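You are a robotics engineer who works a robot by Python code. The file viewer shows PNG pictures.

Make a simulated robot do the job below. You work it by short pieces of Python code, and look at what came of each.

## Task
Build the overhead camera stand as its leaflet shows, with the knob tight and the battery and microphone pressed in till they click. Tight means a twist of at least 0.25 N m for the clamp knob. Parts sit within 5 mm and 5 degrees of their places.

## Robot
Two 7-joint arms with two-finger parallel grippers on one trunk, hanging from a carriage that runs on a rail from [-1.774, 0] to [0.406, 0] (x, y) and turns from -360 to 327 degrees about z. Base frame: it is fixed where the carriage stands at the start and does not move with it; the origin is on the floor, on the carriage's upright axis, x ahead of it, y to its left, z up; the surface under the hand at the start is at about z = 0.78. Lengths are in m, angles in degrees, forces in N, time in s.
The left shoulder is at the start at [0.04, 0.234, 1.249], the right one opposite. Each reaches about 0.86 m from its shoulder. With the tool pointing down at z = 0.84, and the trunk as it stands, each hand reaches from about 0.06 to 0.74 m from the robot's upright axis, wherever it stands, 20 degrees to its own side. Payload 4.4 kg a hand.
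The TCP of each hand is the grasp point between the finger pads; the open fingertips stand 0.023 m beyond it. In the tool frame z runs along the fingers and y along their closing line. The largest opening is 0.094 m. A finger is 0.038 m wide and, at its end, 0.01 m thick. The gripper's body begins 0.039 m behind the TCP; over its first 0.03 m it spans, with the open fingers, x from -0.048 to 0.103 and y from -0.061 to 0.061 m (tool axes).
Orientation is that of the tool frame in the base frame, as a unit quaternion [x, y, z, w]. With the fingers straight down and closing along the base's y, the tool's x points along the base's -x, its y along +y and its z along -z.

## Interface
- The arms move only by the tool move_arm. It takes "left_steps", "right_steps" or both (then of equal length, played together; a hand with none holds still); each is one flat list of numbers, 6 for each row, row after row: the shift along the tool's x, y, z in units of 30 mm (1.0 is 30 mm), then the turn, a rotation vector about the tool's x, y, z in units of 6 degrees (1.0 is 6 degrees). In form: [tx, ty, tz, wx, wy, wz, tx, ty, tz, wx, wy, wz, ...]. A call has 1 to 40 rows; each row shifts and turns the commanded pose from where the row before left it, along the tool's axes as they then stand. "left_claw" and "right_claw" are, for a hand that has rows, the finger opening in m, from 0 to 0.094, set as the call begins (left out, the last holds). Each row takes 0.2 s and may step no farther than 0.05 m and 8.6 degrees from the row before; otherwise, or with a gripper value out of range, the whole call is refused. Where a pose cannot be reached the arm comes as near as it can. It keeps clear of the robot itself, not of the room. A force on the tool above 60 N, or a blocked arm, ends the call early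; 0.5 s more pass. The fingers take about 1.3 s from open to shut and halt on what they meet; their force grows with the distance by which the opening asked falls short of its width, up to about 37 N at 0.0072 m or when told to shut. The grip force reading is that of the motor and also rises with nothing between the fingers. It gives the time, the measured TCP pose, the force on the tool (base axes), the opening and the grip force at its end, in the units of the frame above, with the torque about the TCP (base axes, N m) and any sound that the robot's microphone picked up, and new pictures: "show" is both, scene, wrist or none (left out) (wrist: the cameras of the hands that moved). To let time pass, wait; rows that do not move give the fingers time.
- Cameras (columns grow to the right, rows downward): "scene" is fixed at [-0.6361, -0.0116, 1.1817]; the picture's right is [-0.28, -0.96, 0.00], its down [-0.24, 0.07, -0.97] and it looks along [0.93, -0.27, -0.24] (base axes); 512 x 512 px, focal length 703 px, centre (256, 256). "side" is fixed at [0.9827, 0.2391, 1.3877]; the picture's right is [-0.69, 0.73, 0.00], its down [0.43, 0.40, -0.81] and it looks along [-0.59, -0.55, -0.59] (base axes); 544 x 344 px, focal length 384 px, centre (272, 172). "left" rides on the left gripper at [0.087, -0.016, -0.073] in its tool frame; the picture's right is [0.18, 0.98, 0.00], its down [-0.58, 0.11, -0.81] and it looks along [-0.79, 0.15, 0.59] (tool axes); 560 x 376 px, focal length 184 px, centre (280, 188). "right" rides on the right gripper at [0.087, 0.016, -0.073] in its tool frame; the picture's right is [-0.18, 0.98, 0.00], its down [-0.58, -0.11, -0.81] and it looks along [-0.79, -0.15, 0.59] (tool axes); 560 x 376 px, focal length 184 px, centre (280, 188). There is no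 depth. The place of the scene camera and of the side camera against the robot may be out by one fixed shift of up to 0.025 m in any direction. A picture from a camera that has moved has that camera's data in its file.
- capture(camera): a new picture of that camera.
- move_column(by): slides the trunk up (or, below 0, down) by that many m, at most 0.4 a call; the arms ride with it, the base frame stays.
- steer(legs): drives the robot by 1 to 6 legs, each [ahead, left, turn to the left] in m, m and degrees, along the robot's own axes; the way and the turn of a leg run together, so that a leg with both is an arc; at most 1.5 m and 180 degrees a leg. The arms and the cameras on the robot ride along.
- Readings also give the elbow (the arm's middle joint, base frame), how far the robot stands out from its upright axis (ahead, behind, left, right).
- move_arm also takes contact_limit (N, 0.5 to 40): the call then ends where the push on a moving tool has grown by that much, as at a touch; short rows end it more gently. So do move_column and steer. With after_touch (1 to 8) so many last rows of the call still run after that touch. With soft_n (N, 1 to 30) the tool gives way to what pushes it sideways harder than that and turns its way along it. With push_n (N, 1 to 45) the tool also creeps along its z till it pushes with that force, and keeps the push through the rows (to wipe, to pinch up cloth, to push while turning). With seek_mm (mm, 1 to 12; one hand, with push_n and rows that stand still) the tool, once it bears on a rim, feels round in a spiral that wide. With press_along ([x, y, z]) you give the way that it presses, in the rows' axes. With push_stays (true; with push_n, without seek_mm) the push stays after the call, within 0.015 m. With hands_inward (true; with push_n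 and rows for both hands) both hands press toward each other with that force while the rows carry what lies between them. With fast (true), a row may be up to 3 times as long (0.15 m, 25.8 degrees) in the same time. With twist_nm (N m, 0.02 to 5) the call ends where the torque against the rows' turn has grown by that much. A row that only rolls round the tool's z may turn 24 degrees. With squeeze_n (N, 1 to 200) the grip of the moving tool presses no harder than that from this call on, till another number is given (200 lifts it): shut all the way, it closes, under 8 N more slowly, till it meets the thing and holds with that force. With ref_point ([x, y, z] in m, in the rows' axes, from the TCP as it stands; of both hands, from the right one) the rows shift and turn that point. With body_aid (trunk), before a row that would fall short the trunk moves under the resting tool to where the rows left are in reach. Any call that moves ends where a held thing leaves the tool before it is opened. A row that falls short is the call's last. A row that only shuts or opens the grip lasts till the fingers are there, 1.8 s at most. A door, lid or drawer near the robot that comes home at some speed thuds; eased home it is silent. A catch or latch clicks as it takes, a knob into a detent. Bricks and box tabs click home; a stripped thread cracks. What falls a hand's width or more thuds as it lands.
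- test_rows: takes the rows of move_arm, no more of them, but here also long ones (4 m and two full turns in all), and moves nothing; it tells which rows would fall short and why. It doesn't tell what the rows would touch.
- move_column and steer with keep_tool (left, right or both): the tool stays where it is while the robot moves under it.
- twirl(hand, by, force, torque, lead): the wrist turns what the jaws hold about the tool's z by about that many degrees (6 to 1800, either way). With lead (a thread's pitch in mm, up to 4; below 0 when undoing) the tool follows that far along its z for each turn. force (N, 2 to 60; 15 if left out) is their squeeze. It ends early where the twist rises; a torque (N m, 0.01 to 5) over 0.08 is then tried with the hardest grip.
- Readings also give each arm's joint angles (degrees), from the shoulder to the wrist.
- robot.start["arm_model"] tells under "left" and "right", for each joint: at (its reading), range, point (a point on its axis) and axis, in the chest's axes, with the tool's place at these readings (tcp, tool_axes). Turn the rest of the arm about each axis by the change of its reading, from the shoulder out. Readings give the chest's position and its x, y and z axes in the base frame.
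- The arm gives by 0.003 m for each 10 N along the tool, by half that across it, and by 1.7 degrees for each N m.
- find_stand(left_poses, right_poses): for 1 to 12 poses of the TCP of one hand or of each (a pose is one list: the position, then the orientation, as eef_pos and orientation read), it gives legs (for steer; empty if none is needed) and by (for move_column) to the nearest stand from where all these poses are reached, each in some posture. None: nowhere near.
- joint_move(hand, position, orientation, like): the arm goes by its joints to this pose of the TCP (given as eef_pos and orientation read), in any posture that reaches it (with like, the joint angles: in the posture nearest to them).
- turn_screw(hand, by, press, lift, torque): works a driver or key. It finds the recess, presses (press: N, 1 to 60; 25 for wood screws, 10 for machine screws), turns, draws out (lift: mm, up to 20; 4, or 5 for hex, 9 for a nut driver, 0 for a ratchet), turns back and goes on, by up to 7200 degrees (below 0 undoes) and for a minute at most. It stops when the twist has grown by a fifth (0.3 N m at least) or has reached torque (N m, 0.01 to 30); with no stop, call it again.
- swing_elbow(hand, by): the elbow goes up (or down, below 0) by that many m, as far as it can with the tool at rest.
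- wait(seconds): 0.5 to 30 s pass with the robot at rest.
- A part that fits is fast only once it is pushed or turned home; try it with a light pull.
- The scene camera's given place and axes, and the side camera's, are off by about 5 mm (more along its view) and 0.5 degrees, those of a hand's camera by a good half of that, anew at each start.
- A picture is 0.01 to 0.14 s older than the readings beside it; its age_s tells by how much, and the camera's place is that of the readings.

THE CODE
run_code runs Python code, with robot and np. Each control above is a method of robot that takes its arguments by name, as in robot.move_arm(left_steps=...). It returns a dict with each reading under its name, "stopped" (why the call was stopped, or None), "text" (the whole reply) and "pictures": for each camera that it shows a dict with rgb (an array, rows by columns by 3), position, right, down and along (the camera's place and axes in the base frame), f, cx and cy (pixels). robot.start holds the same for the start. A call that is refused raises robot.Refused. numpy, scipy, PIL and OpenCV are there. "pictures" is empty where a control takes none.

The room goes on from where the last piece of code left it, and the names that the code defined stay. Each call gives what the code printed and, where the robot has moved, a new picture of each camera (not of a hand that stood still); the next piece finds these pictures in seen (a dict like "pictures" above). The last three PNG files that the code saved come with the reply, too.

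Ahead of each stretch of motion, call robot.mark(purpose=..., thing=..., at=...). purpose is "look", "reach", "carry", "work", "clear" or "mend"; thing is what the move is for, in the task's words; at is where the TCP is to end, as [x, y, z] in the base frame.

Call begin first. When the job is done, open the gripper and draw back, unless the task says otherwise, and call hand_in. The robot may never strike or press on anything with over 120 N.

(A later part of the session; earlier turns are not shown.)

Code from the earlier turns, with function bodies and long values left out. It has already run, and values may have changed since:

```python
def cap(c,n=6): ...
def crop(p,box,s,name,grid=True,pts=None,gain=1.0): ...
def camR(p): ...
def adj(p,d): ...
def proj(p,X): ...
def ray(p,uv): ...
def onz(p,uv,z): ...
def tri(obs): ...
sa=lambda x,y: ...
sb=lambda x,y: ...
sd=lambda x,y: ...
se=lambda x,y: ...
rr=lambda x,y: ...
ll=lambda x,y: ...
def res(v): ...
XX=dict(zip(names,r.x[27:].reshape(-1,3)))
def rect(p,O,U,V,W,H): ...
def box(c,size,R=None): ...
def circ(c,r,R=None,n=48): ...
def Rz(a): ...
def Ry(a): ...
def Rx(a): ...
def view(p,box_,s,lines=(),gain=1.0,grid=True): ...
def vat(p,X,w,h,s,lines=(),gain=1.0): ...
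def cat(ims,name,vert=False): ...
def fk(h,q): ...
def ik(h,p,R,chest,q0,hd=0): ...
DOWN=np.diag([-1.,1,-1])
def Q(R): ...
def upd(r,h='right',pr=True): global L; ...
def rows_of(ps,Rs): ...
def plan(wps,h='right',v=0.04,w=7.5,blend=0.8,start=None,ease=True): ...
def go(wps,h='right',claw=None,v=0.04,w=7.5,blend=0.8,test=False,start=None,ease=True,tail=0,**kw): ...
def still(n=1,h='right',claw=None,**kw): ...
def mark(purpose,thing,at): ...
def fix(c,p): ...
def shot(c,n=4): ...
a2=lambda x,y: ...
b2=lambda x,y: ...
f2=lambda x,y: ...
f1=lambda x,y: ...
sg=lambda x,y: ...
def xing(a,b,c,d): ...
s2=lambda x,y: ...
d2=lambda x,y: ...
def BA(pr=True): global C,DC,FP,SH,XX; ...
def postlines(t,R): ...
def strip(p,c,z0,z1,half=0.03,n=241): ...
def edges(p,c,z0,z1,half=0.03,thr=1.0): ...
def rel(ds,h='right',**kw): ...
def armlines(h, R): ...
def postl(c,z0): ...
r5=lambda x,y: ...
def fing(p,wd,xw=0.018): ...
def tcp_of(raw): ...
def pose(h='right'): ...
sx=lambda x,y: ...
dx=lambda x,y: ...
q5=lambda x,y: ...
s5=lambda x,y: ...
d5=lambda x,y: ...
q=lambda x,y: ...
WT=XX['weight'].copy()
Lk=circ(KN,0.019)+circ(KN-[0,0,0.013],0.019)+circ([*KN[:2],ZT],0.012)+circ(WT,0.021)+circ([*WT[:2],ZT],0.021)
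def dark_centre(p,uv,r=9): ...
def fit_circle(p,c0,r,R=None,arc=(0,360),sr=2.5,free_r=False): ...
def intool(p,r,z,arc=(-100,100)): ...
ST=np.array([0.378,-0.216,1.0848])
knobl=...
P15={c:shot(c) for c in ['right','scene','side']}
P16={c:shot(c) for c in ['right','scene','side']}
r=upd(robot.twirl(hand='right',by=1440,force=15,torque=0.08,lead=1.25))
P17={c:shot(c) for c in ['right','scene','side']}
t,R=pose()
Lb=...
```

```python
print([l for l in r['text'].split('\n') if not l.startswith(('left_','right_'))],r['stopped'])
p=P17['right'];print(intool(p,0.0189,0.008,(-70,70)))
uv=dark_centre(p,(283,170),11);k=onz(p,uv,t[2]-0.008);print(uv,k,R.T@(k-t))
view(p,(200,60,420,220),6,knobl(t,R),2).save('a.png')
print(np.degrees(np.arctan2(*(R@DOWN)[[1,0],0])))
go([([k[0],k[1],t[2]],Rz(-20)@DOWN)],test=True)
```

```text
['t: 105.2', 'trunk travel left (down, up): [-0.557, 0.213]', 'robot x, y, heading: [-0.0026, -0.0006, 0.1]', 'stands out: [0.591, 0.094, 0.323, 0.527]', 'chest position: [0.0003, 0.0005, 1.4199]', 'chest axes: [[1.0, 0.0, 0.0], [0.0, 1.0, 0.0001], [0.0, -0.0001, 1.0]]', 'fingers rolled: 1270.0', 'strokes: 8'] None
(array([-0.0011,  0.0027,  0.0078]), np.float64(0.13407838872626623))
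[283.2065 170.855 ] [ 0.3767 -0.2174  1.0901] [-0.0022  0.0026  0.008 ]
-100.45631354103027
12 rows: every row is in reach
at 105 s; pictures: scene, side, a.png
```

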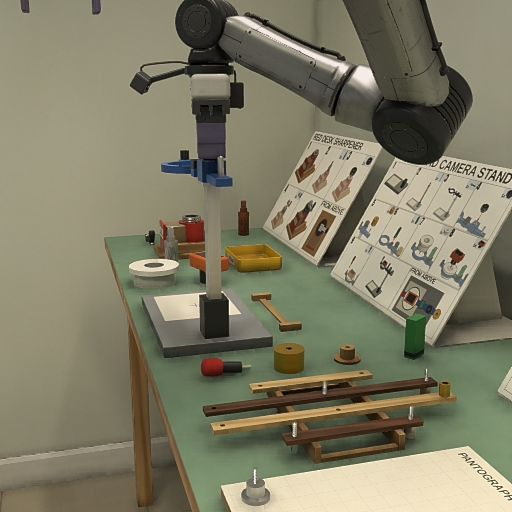

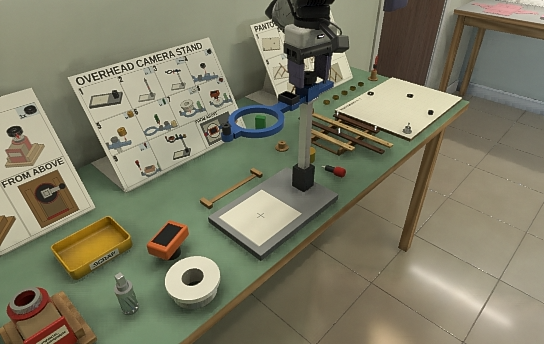

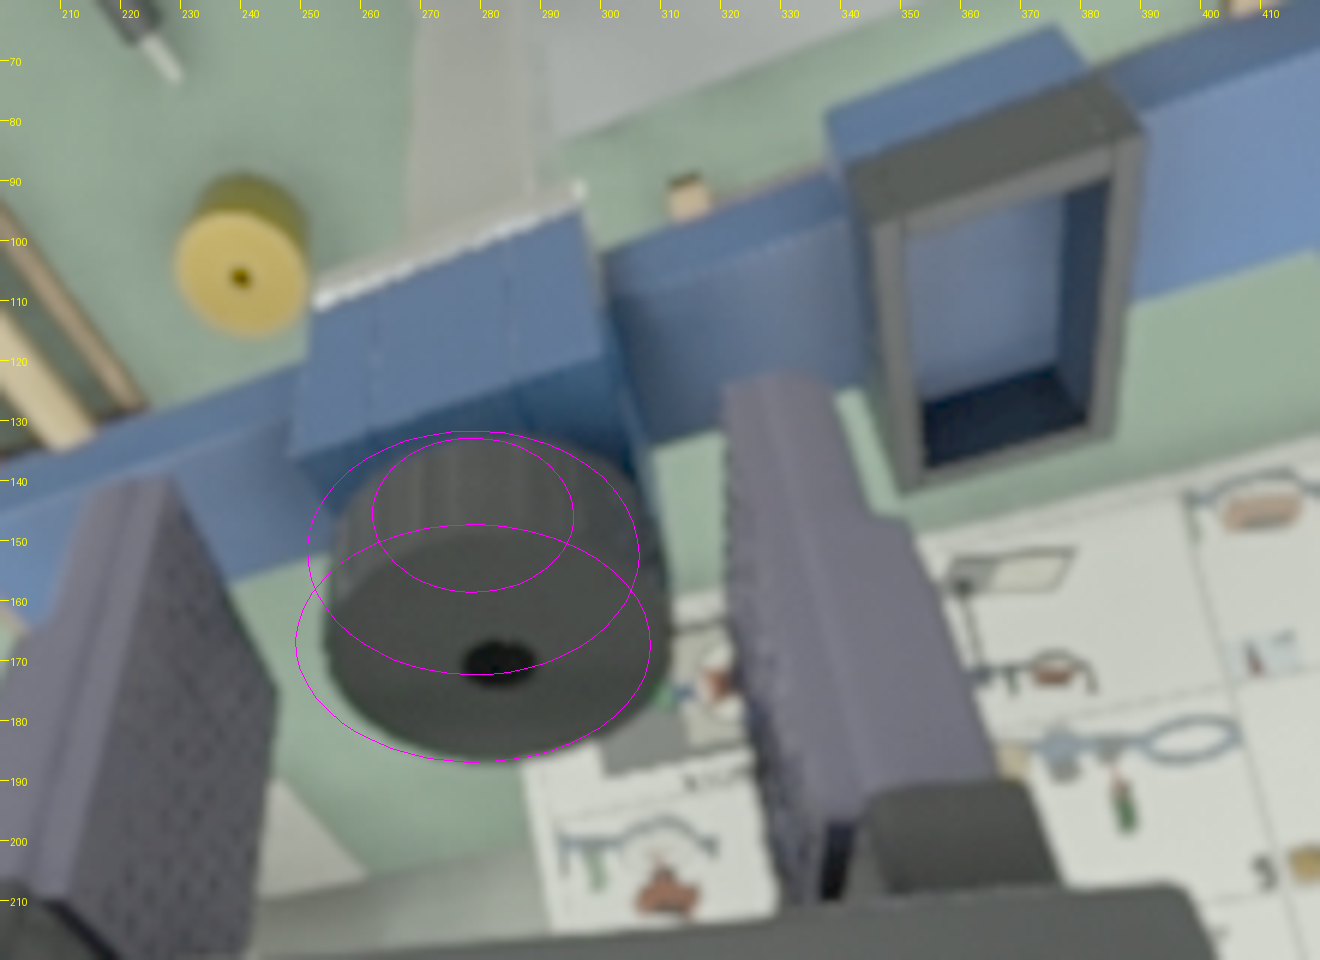

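```python
mark('work','clamp knob',[0.377,-0.2166,1.098])
upd(robot.swing_elbow(hand='right',by=0.12))
t,R=pose();print(t)
p=shot('right');o,e=intool(p,0.0189,0.008,(-70,70));print(o,e)
d=np.array([o[0]+0.0006,o[1]+0.0003,0])
r=upd(robot.move_arm(right_steps=[float(d[0]/0.03),float(d[1]/0.03),0,0,0,-1.3]+[0,0,0,0,0,-3]*8+[0,0,0,0,0,-1.3]+[0]*6))
t,R=pose();print(t)
p=shot('right');o,e=intool(p,0.0189,0.008,(-70,70));print(o,e)
view(p,(200,60,420,220),6,knobl(t,R),2).save('a.png')
```

```text
t: 106.7
right_eef_pos: [0.3748, -0.217, 1.0969]
right_orientation: [0.769, 0.639, -0.003, -0.001]
right_force: [-0.4, -0.3, -0.6]
right_ft_torque: [0.02, -0.02, -0.01]
right_grip_width: 0.0563
right_gripper_force: 0.0
right_joint angles: [48.1, 52.0, -70.2, 126.5, 61.9, -93.1, 169.9]
right_elbow: [0.2342, -0.5103, 1.2585]
chest position: [0.0002, 0.0005, 1.4201]
--
[ 0.3744 -0.2148  1.098 ]
[-0.0011  0.0028  0.0079] 0.13760857955720424
t: 109.3
right_eef_pos: [0.3771, -0.2167, 1.0956]
right_orientation: [-0.495, 0.869, 0.001, -0.005]
right_force: [-0.5, 0.4, 0.8]
right_ft_torque: [0.0, 0.01, 0.01]
right_grip_width: 0.0563
right_gripper_force: 0.1
right_joint angles: [64.2, 53.6, -89.4, 126.0, 66.1, -83.1, 14.4]
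right_elbow: [0.2621, -0.5169, 1.3107]
right joints allow a turn about the tool's z of: [160.0, -190.0]
chest position: [-0.0006, -0.001, 1.419]
--
[ 0.3783 -0.2167  1.0974]
[-0.0025 -0.001   0.0078] 0.20395601390649934
at 109 s; pictures: scene, right, side, a.png
```

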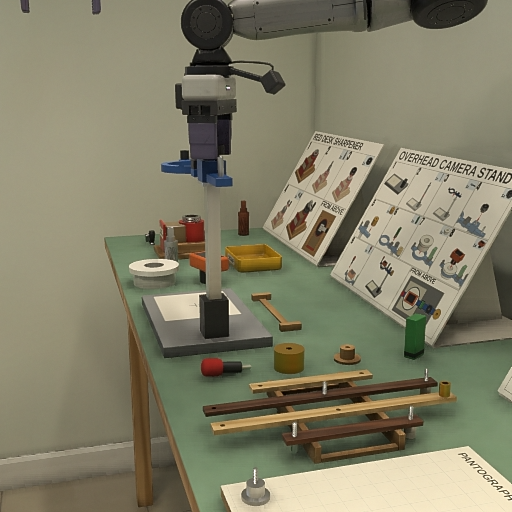

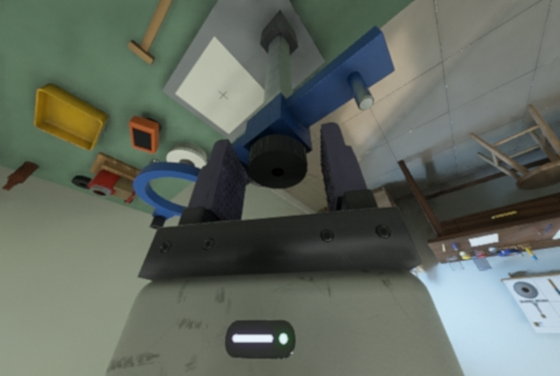

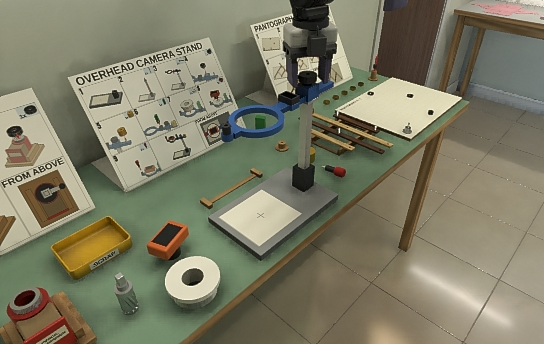

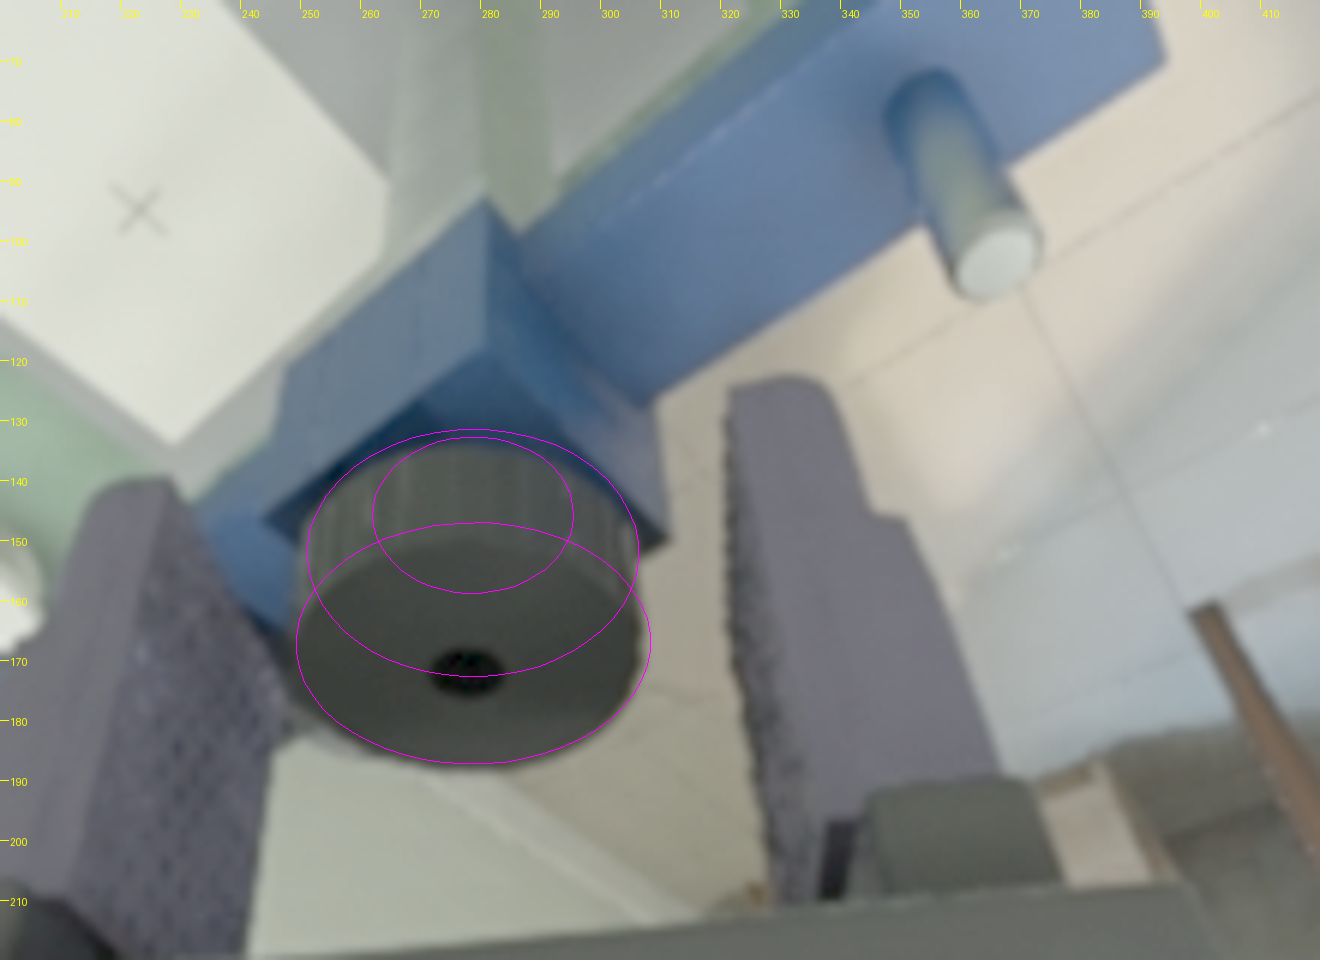

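```python
r=upd(robot.move_arm(right_steps=[-0.0014/0.03,-0.0005/0.03,0,0,0,0]+[0]*6*4,right_claw=0.0,squeeze_n=200))
r=upd(robot.move_arm(right_steps=[0,0,0.00125*5/360/0.03,0,0,5/6]*26,twist_nm=0.4))
P18={c:shot(c) for c in ['right','scene','side']}
t,R=pose();print(t,np.degrees(np.arctan2(*(R@DOWN)[[1,0],0])))
view(P18['side'],(190,50,360,270),5,Lb).save('b.png')
```

```text
t: 110.3
right_eef_pos: [0.381, -0.2154, 1.0961]
right_orientation: [-0.495, 0.869, 0.001, -0.005]
right_force: [-0.1, -0.4, -1.4]
right_mean force: [-0.14, 0.16, -0.06]
right_ft_torque: [0.0, -0.02, -0.04]
right_grip_width: 0.0364
right_gripper_force: 37.2
right_joint angles: [64.3, 53.4, -89.3, 125.8, 66.2, -83.2, 14.4]
right_elbow: [0.2648, -0.5163, 1.3079]
right joints allow a turn about the tool's z of: [160.0, -190.0]
chest position: [-0.0006, -0.0011, 1.419]
--
t: 116.2
right_eef_pos: [0.3805, -0.2159, 1.0958]
right_orientation: [0.528, 0.849, -0.006, -0.004]
right_force: [0.0, -1.0, -0.7]
right_ft_torque: [0.08, 0.09, -0.11]
right_grip_width: 0.0364
right_gripper_force: 37.0
right_joint angles: [52.3, 52.4, -75.1, 125.7, 63.3, -90.7, 133.9]
right_elbow: [0.2485, -0.514, 1.2737]
right joints allow a turn about the tool's z of: [40.0, -310.0]
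chest position: [0.0005, 0.001, 1.4194]
stopped in row 26 (right hand): the torque grew by the amount asked; the commanded pose is now the measured one
--
[ 0.3786 -0.2158  1.0966] -63.68429771842924
at 116 s; pictures: scene, right, side, b.png
```

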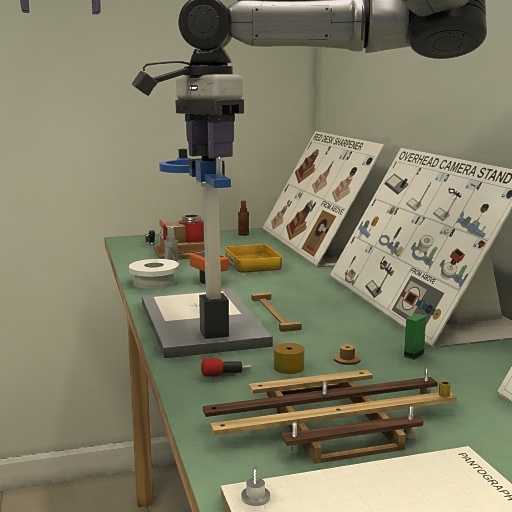

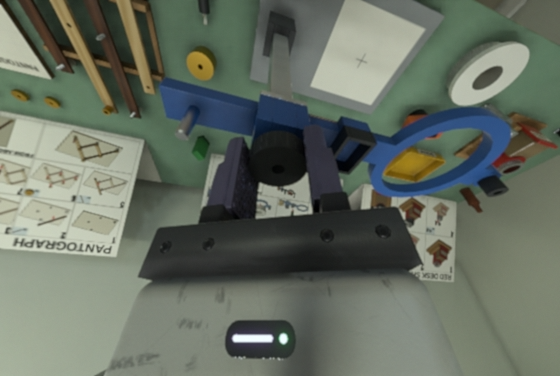

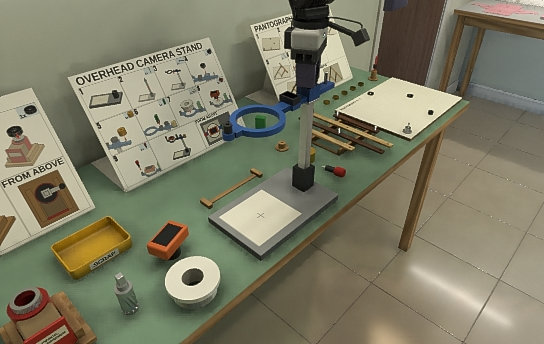

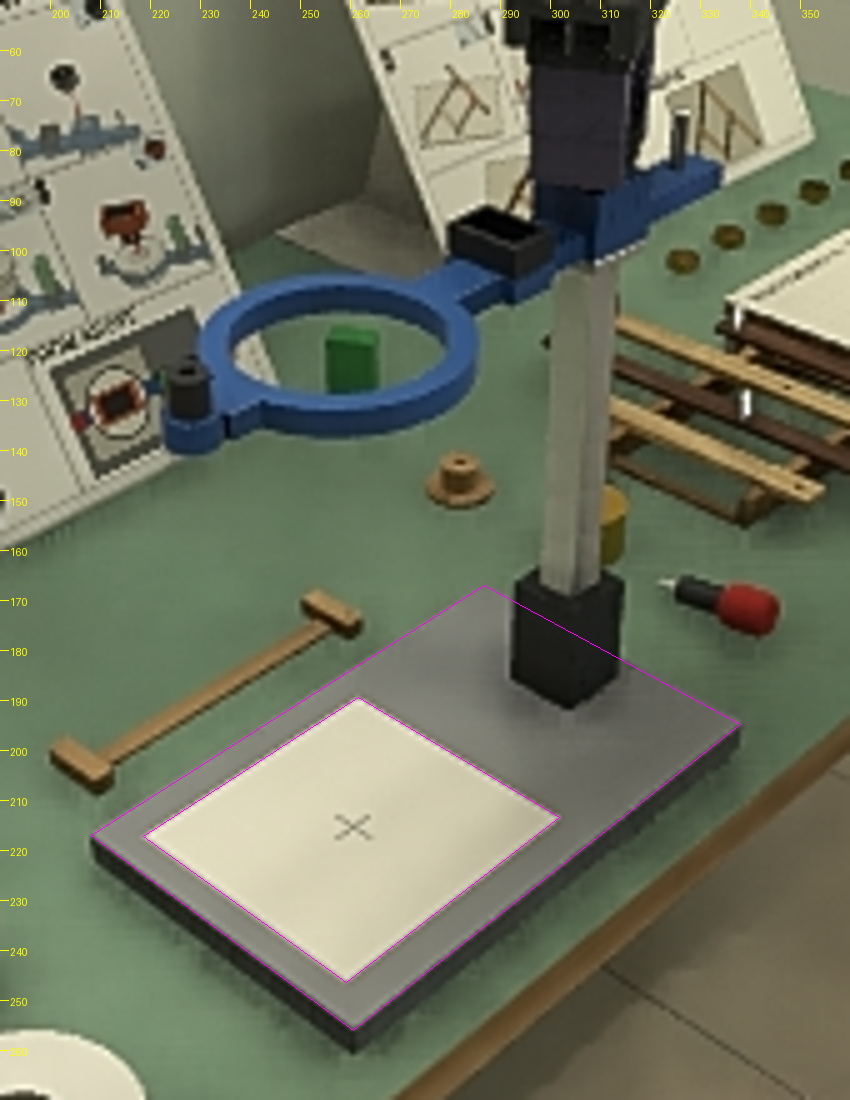

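```python
r=upd(robot.move_arm(right_steps=[0,0,0,0,0,0.5/6]*5+[0]*6*3,twist_nm=0.65))
t,R=pose();print(t,np.degrees(np.arctan2(*(R@DOWN)[[1,0],0])))
```

```text
t: 118.7
right_eef_pos: [0.3799, -0.2164, 1.0961]
right_orientation: [0.541, 0.841, -0.007, -0.004]
right_force: [-2.0, -1.9, 0.0]
right_mean force: [-2.33, -1.54, 0.37]
right_ft_torque: [-0.02, 0.01, 0.31]
right_grip_width: 0.0364
right_gripper_force: 37.3
right_joint angles: [52.1, 52.3, -74.8, 125.5, 63.4, -90.9, 135.4]
right_elbow: [0.2451, -0.5139, 1.273]
right joints allow a turn about the tool's z of: [40.0, -320.0]
chest position: [0.0003, 0.0008, 1.4194]
--
[ 0.3796 -0.2155  1.0983] -65.3349758825118
at 119 s; pictures: scene, side
```

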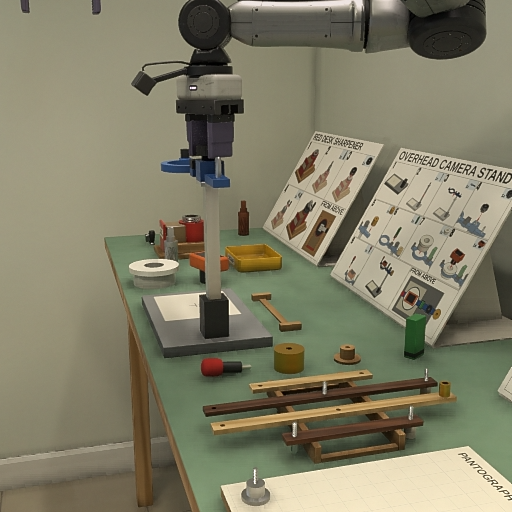

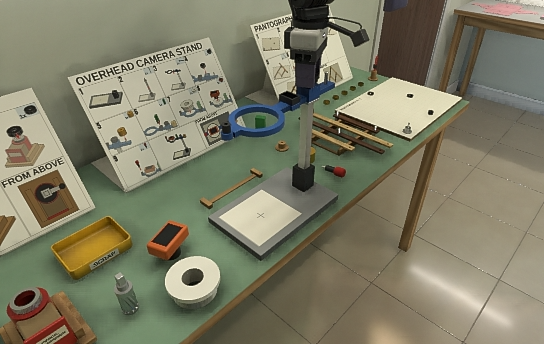

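```python
r=upd(robot.move_arm(right_steps=[0,0,0,0,0,0.4/6]*2+[0]*6*2))
t,R=pose();print(t,np.degrees(np.arctan2(*(R@DOWN)[[1,0],0])))
```

```text
t: 119.6
right_eef_pos: [0.3788, -0.2178, 1.0959]
right_orientation: [0.545, 0.839, -0.006, -0.004]
right_force: [-1.8, -2.6, -0.1]
right_mean force: [-1.41, -1.22, 0.14]
right_ft_torque: [0.0, -0.01, 0.41]
right_grip_width: 0.0364
right_gripper_force: 37.2
right_joint angles: [52.0, 52.2, -74.7, 125.7, 63.2, -91.0, 136.2]
right_elbow: [0.2422, -0.5126, 1.2683]
right joints allow a turn about the tool's z of: [40.0, -320.0]
chest position: [0.0003, 0.0007, 1.4194]
--
[ 0.3795 -0.216   1.0975] -65.93135086991975
at 120 s; pictures: scene, side
```

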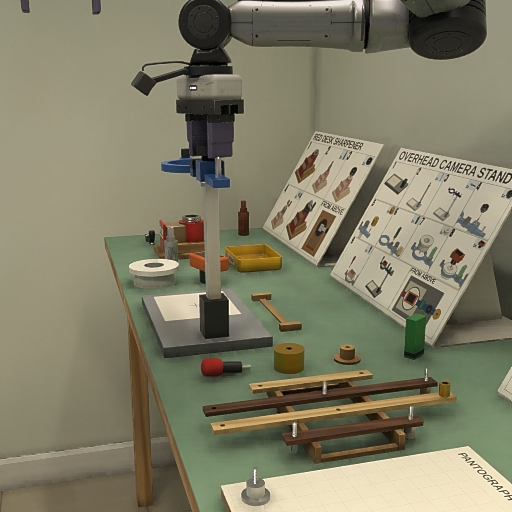

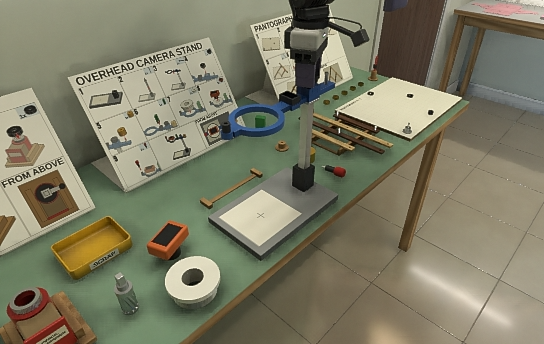

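```python
t,R=pose()
wp=[(t+[0,0,0.032],Rz(12)@R),([0.32,-0.315,1.115],Rz(-30)@DOWN),([0.258,-0.315,0.99],DOWN),([WT[0],WT[1],0.86],DOWN)]
print(plan(wp,blend=0.5)[0])
if go(wp,test=True,blend=0.5):
    mark('clear','clamp knob',t+[0,0,0.03])
    still(1,claw=0.06)
    mark('reach','counterweight',[WT[0],WT[1],0.812])
    go(wp,tail=1,blend=0.5,claw=0.065)
    P19={c:shot(c) for c in ['right','scene','side']}
    print(pose())
    view(P19['right'],(160,40,420,230),5,Lk,1.4).save('a.png')
    cat([view(P19['scene'],(150,135,250,205),6,(),1.4),view(P19['side'],(215,60,345,150),5,(),1.4)],'b.png')
    print(fit_circle(P19['right'],WT,0.021,arc=(-95,95),free_r=True,sr=4))
```

```text
[[ 0.3795 -0.216   1.0975]
 [ 0.3794 -0.2161  1.1067]
 [ 0.3774 -0.2195  1.1226]
 [ 0.3657 -0.2389  1.1258]
 [ 0.3487 -0.2671  1.122 ]
 [ 0.3315 -0.2951  1.1171]
 [ 0.3154 -0.3125  1.103 ]
 [ 0.3007 -0.315   1.0761]
 [ 0.2864 -0.315   1.0472]
 [ 0.2721 -0.315   1.0181]
 [ 0.2608 -0.3139  0.9873]
 [ 0.2577 -0.3101  0.952 ]
 [ 0.2572 -0.3053  0.9152]
 [ 0.2567 -0.3005  0.8784]
 [ 0.2565 -0.2981  0.86  ]]
14 rows: every row is in reach
t: 120.6
right_eef_pos: [0.3777, -0.2158, 1.0968]
right_orientation: [0.55, 0.835, -0.006, -0.002]
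right_force: [-0.3, 0.6, 0.3]
right_mean force: [-0.82, -0.78, 0.07]
right_ft_torque: [0.02, 0.01, 0.0]
right_grip_width: 0.0606
right_gripper_force: 0.1
right_joint angles: [51.9, 52.1, -74.6, 125.7, 63.1, -91.1, 137.0]
right_elbow: [0.2446, -0.5111, 1.2715]
right joints allow a turn about the tool's z of: [40.0, -320.0]
chest position: [0.0005, 0.001, 1.4194]
--
t: 123.9
right_eef_pos: [0.2574, -0.2988, 0.86]
right_orientation: [0.0, 1.0, 0.003, -0.002]
right_force: [1.0, -0.3, -0.6]
right_ft_torque: [0.02, 0.0, -0.01]
right_grip_width: 0.0654
right_gripper_force: 0.0
right_joint angles: [31.1, 57.7, -93.1, 109.2, 35.4, -55.9, 70.3]
right_elbow: [0.1545, -0.5355, 1.2235]
right joints allow a turn about the tool's z of: [190.0, -270.0]
chest position: [0.0005, 0.0009, 1.4196]
--
(array([ 0.2575, -0.2975,  0.8625]), array([[-1.    , -0.0005, -0.0023],
       [-0.0005,  1.    ,  0.0057],
       [ 0.0023,  0.0057, -1.    ]]))
(array([ 0.2586, -0.2991,  0.8102]), np.float64(0.022488998592748163), np.float64(0.07031324173817974))
at 124 s; pictures: scene, right, side, a.png, b.png
```

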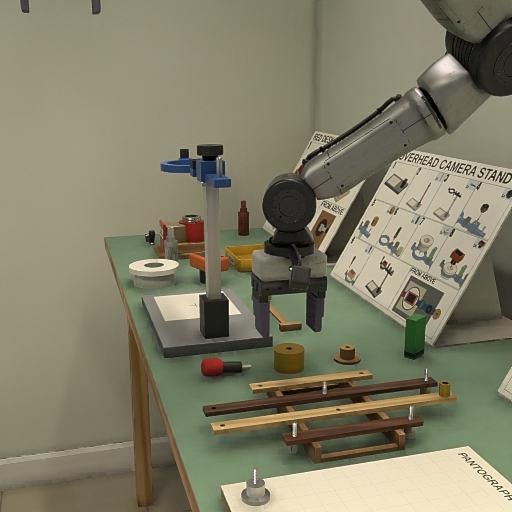

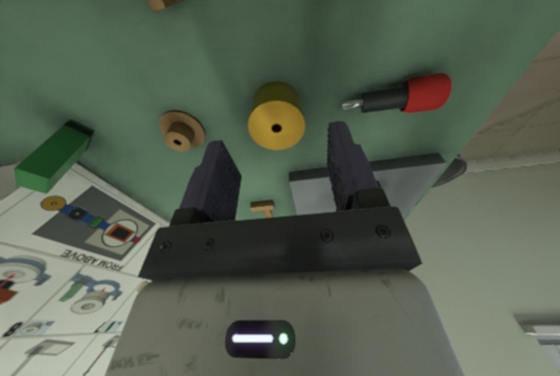

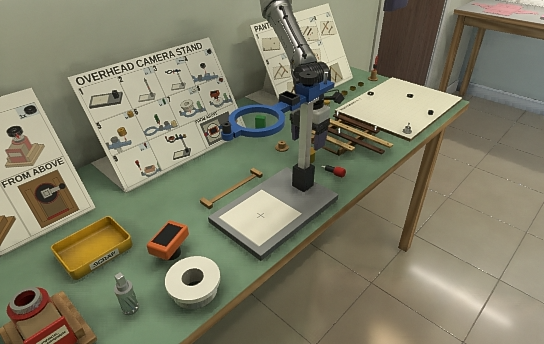

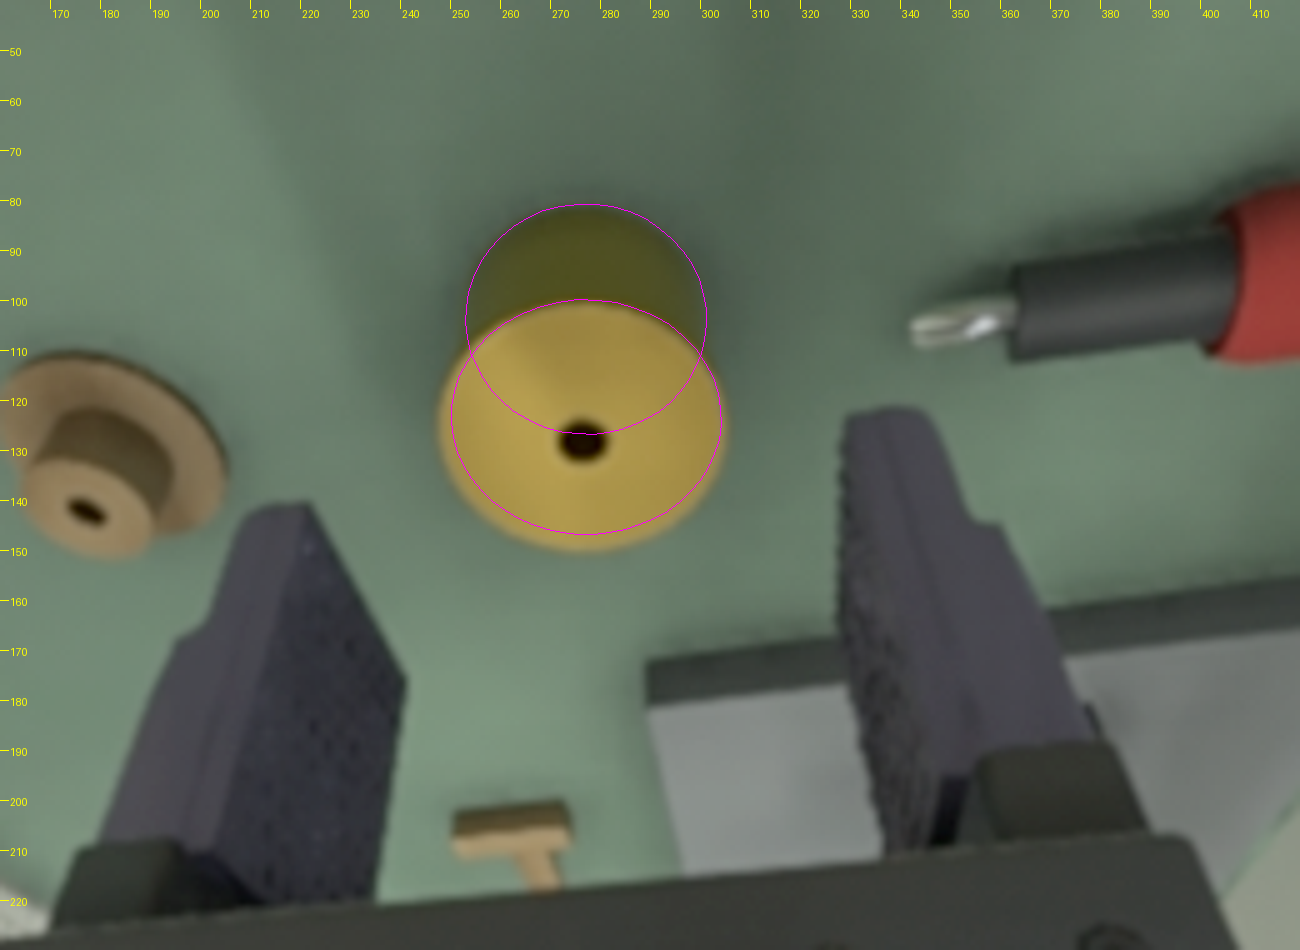

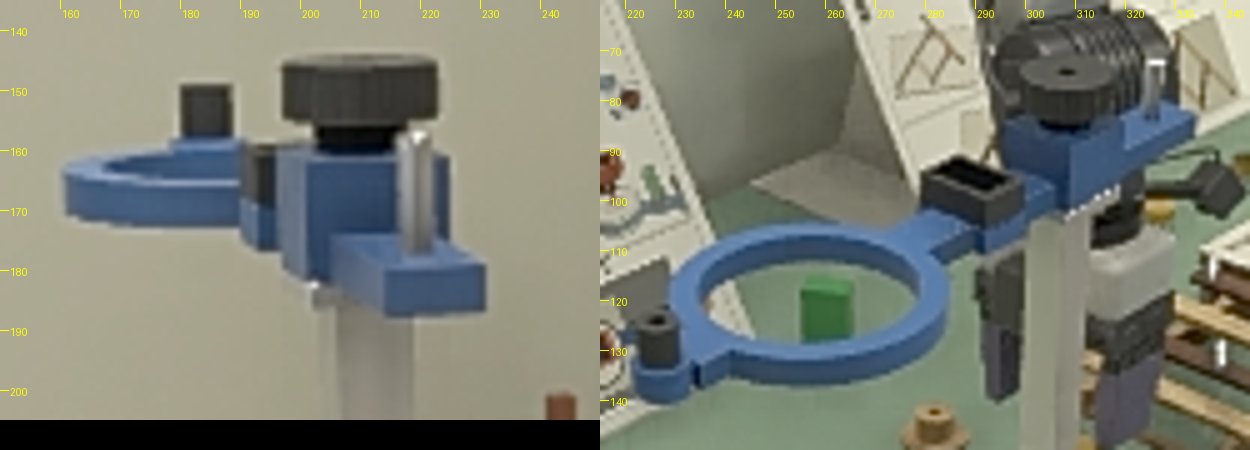

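```python
go([([0.2568,-0.299,0.8135],DOWN)],v=0.025)
still(1,claw=0.0)
p=shot('right');t,R=pose();print(t)
o,e=intool(p,0.0215,0.002,(110,250));print(o,e)
uv=dark_centre(p,proj(p,t+R@[0,0,0.002]),11);print(uv,R.T@(onz(p,uv,t[2]-0.002)-t))
view(p,(200,100,360,220),7,circ(t+R@[0,0,0.002],0.0215)+circ(t+R@[0,0,0.002],0.004)+circ(t+R@[0,0,0.032],0.0215),1.5).save('a.png')
PIN,e=tri([(P19['scene'],np.array([150+415/6,135+131/6])),(P19['side'],np.array([215+554/5,60+62/5]))]);print(PIN,e)
```

```text
t: 124.9
right_eef_pos: [0.2546, -0.3, 0.8103]
right_orientation: [0.0, 1.0, -0.002, 0.001]
right_force: [0.5, -0.1, 0.1]
right_ft_torque: [0.01, -0.01, -0.01]
right_grip_width: 0.0654
right_gripper_force: 0.0
right_joint angles: [27.9, 53.0, -93.1, 99.6, 33.4, -51.2, 69.4]
right_elbow: [0.1555, -0.5134, 1.1977]
right joints allow a turn about the tool's z of: [190.0, -280.0]
chest position: [0.0005, 0.001, 1.4196]
--
t: 126.4
right_eef_pos: [0.2546, -0.2997, 0.8106]
right_orientation: [0.0, 1.0, -0.001, 0.002]
right_force: [-0.8, 0.1, -0.3]
right_mean force: [-0.28, 0.26, 0.09]
right_ft_torque: [-0.05, 0.0, 0.03]
right_grip_width: 0.0424
right_gripper_force: 36.9
right_joint angles: [27.9, 53.0, -93.1, 99.7, 33.5, -51.1, 69.4]
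right_elbow: [0.1555, -0.5134, 1.1977]
right joints allow a turn about the tool's z of: [190.0, -280.0]
chest position: [0.0005, 0.001, 1.4196]
--
[ 0.2543 -0.2998  0.811 ]
[ 0.0016  0.0005 -0.0014] 0.15942379143465651
[278.7401 178.2374] [-0.0019 -0.0004  0.002 ]
[ 0.3202 -0.2152  1.0802] 0.7844128282474827
at 126 s; pictures: scene, right, side, a.png
```

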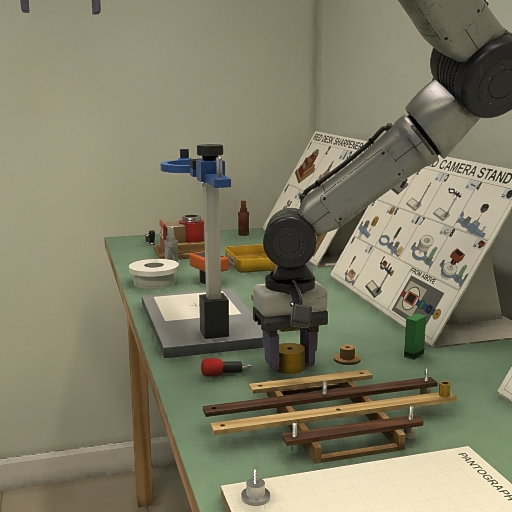

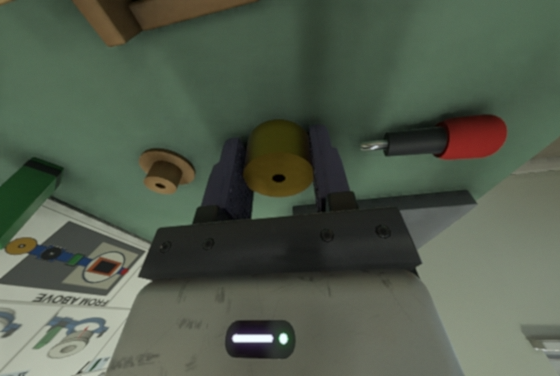

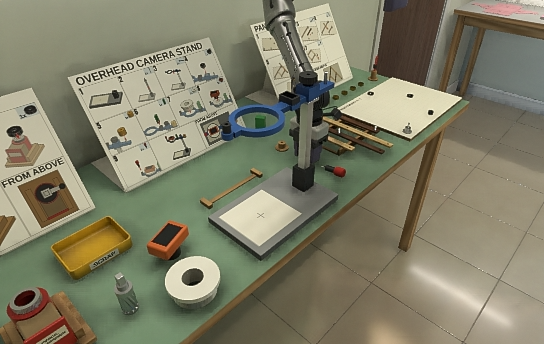

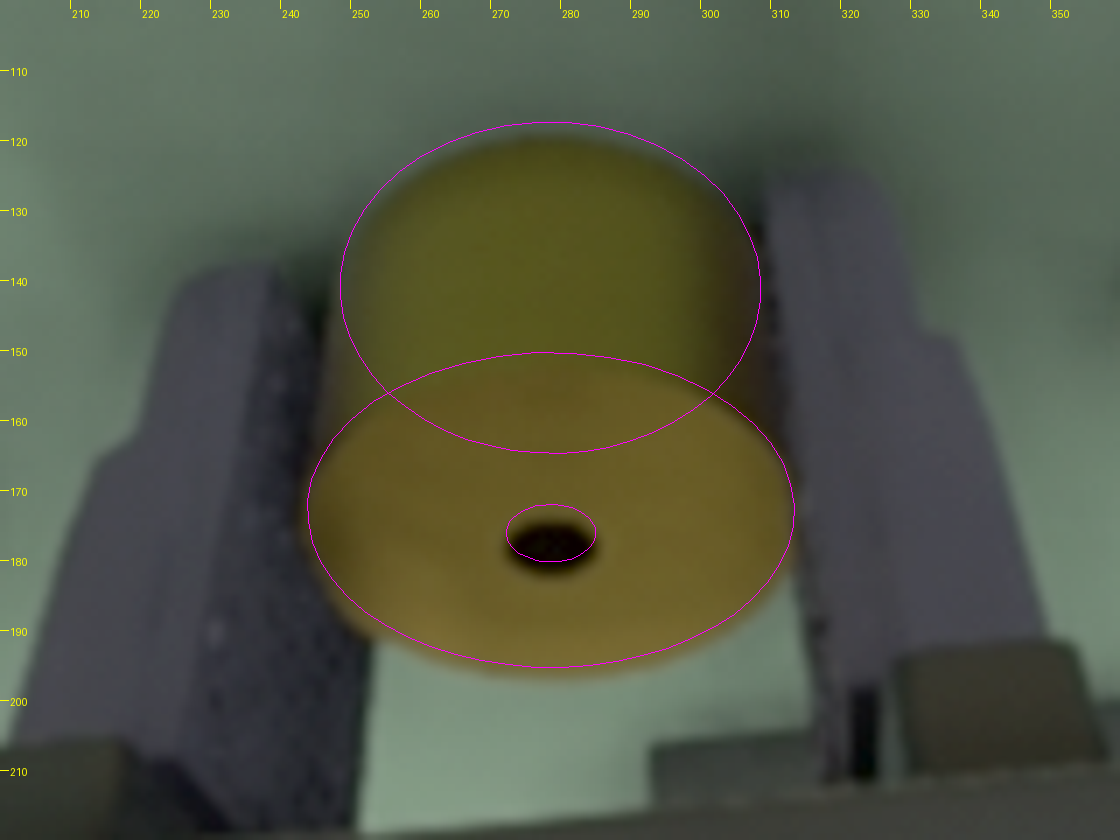

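```python
P20={'right':p}
PIN=np.array([0.3195,-0.2152,1.079])
tgt=PIN+[0,0,0.0365]
t,R=pose()
wp=[(t+[0,0,0.05],DOWN),([0.26,-0.312,0.99],DOWN),([0.305,-0.30,1.112],DOWN),(tgt+[0,-0.012,0.008],DOWN),(tgt,DOWN)]
print(plan(wp,blend=0.5)[0])
mark('carry','counterweight',tgt-[0,0,0.035])
if go(wp,test=True,blend=0.5):
    go(wp,tail=2,blend=0.5)
    P21={c:shot(c) for c in ['right','scene','side']}
    t,R=pose();print(t,R)
    def wl(t,R): return circ(t+R@[-0.0005,0,0.0005],0.0218)+circ(t+R@[-0.0005,0,0.0305],0.0218)+circ(t+R@[-0.0005,0,0.0005],0.004)
    Lh=wl(t,R)+circ(PIN,0.004)+circ(PIN-[0,0,0.028],0.004)
    cat([vat(P21[c],PIN+[0,0,0.01],50,60,12,Lh,1.5) for c in['scene','side']],'a.png')
    view(P21['right'],(200,50,360,210),6,Lh,1.8).save('b.png')
```

```text
[[ 0.2543 -0.2998  0.811 ]
 [ 0.2543 -0.2998  0.831 ]
 [ 0.2549 -0.3011  0.8709]
 [ 0.2565 -0.3045  0.9107]
 [ 0.2583 -0.3082  0.9504]
 [ 0.2624 -0.3105  0.9897]
 [ 0.2739 -0.3083  1.0275]
 [ 0.2876 -0.3046  1.0649]
 [ 0.3008 -0.2976  1.0993]
 [ 0.3106 -0.2708  1.116 ]
 [ 0.3174 -0.2333  1.119 ]
 [ 0.3195 -0.2152  1.1155]]
11 rows: every row is in reach
t: 129.3
right_eef_pos: [0.3203, -0.2148, 1.1166]
right_orientation: [0.0, 1.0, -0.001, 0.001]
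right_force: [-0.2, 0.0, -3.5]
right_mean force: [-0.24, 0.34, -3.68]
right_ft_torque: [0.02, 0.01, -0.03]
right_grip_width: 0.0423
right_gripper_force: 36.9
right_joint angles: [54.6, 56.3, -80.1, 137.5, 62.3, -90.8, 79.3]
right_elbow: [0.2324, -0.5281, 1.2878]
right joints allow a turn about the tool's z of: [110.0, -260.0]
chest position: [0.0004, 0.0011, 1.4193]
--
[ 0.3212 -0.2136  1.1172] [[-1.     -0.0012  0.0014]
 [-0.0012  1.     -0.003 ]
 [-0.0014 -0.003  -1.    ]]
box [194, 121, 244, 181] s 12
box [301, 38, 351, 98] s 12
at 129 s; pictures: scene, right, side, a.png, b.png
```

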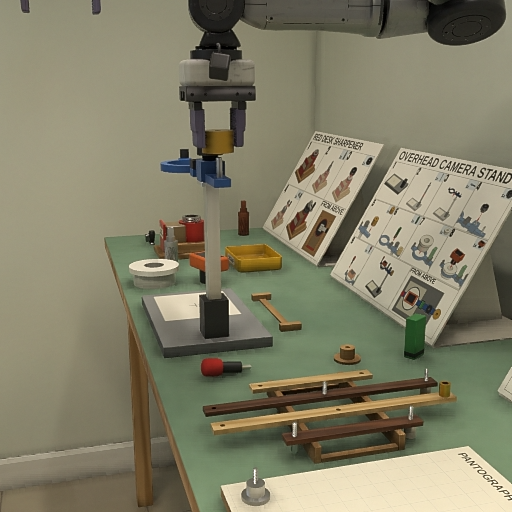

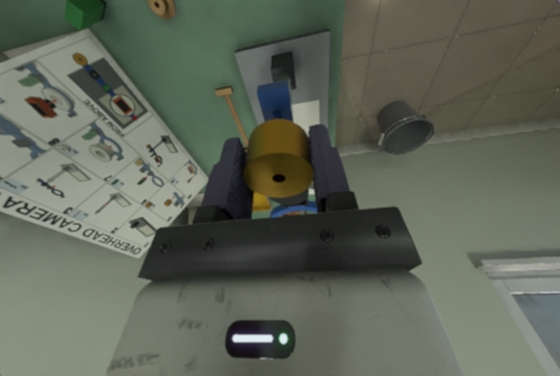

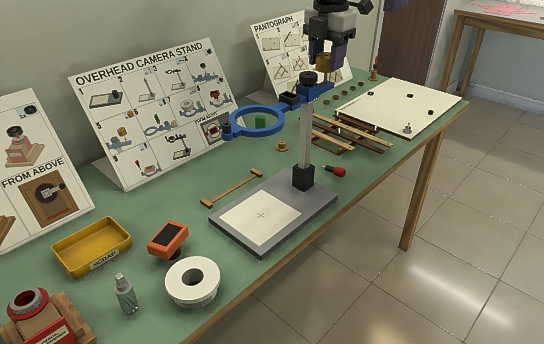

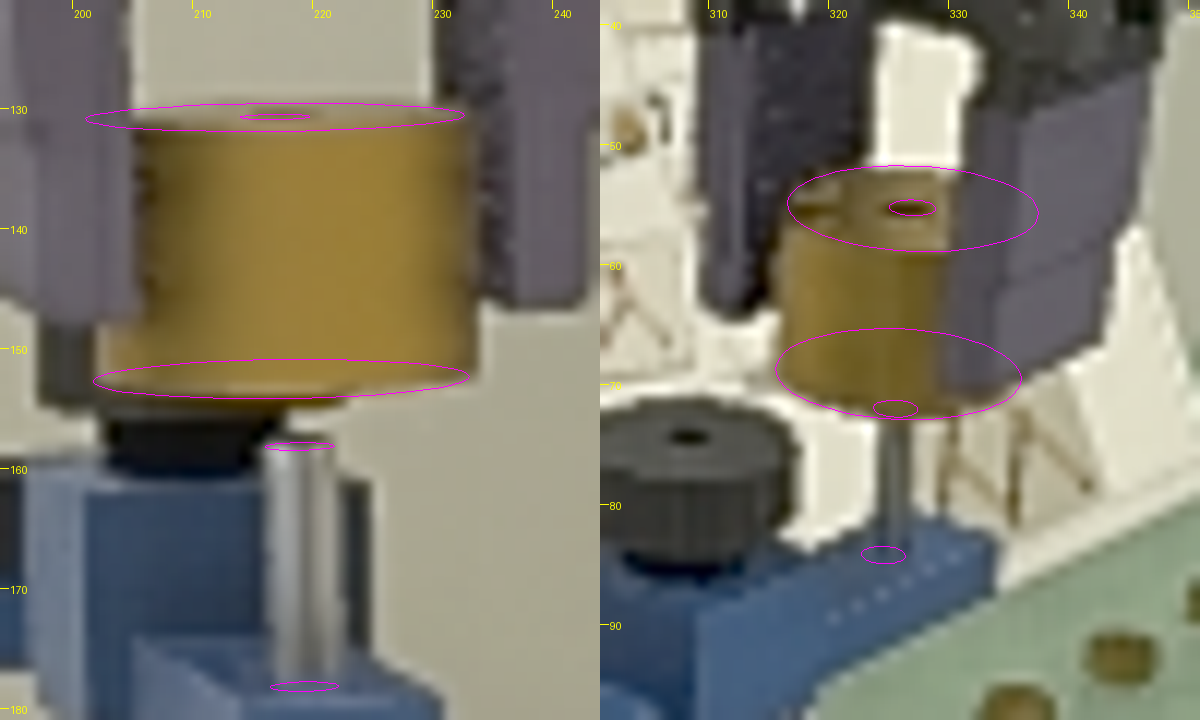

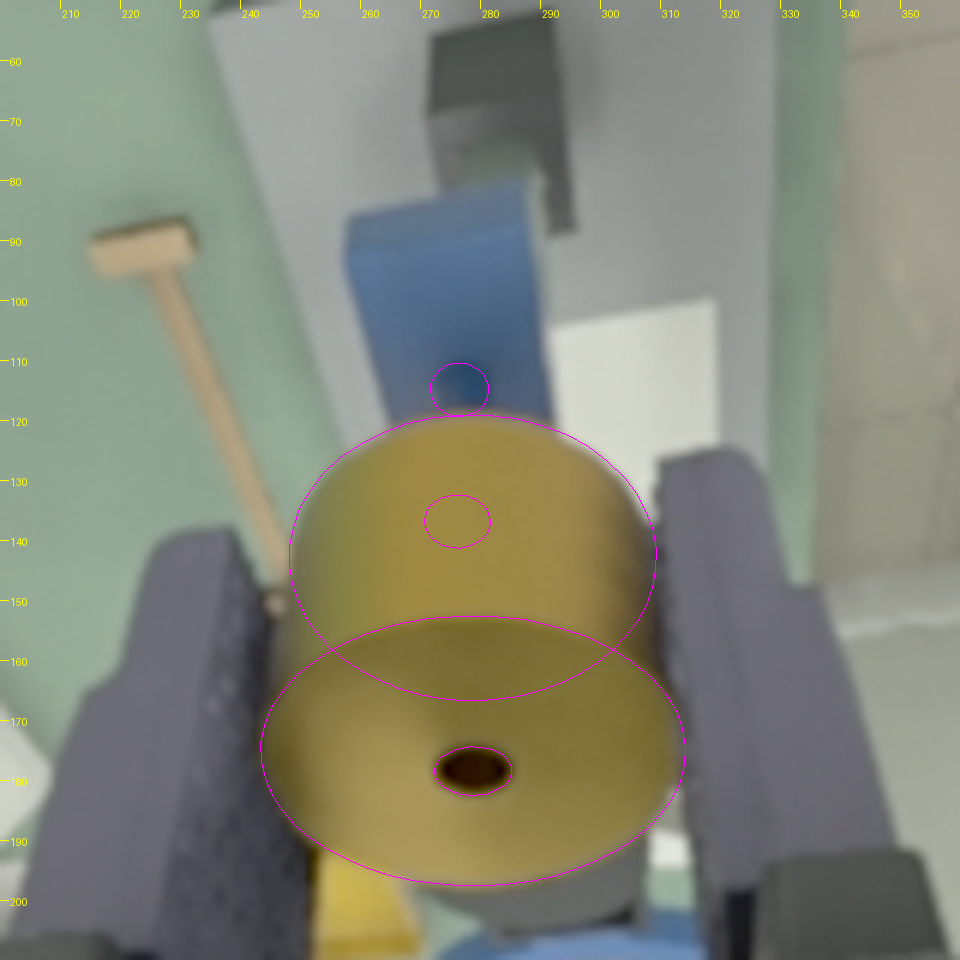

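```python
def E_(p,c,z0,z1,half): return [(float(a),b) for a,b in edges(p,c,z0,z1,half)[0]]
print('scene w',E_(P21['scene'],PIN,1.088,1.092,0.03));print('scene pin',E_(P21['scene'],PIN,1.06,1.072,0.01))
print('side w',E_(P21['side'],PIN,1.089,1.097,0.03));print('side pin',E_(P21['side'],PIN,1.062,1.075,0.01))
print('side hole',E_(P21['side'],PIN,1.1145,1.1155,0.01))
```

```text
scene w [(-29.6, 77), (-23.4, 83), (-21.5, 30), (19.1, 24), (21.1, 122), (22.9, 34)]
scene pin [(-3.9, 67), (-0.4, 56), (1.7, 51), (4.3, 79), (8.1, 134)]
side w [(-26.3, 51), (-22.3, 77), (-19.0, 13), (16.7, 15)]
side pin [(-5.6, 31), (-2.7, 139), (4.1, 84), (8.4, 70)]
side hole [(-9.4, 9), (-4.7, 21), (3.7, 40), (6.4, 37), (8.7, 7)]
at 129 s; pictures: none, as the robot has not moved
```

```python
r=rel([[-0.003,-0.0007,-0.003]]+[[0,0,-0.002]]*4+[[0,0,-0.006]]*5,contact_limit=5)
P22={c:shot(c) for c in ['right','scene','side']}
t,R=pose();print(t)
cat([vat(P22[c],PIN+[0,0,0.0],50,60,12,(),1.5) for c in['scene','side']],'a.png')
```

```text
t: 132.1
right_eef_pos: [0.317, -0.2164, 1.0818]
right_orientation: [0.0, 1.0, -0.001, 0.001]
right_force: [0.1, -1.0, -3.5]
right_ft_torque: [-0.02, 0.03, 0.0]
right_grip_width: 0.0418
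right_gripper_force: 35.9
right_joint angles: [51.7, 56.0, -83.1, 134.8, 57.2, -87.2, 78.3]
right_elbow: [0.2299, -0.5264, 1.2772]
right joints allow a turn about the tool's z of: [100.0, -270.0]
chest position: [0.0004, 0.001, 1.4197]
stopped in row 10 (right hand): the force on the tool changed by as much as was asked; the commanded pose now lies on the row's line, as far along as the tool got
--
[ 0.3171 -0.2146  1.0827]
box [194, 128, 244, 188] s 12
box [301, 42, 351, 102] s 12
at 132 s; pictures: scene, right, side, a.png
```

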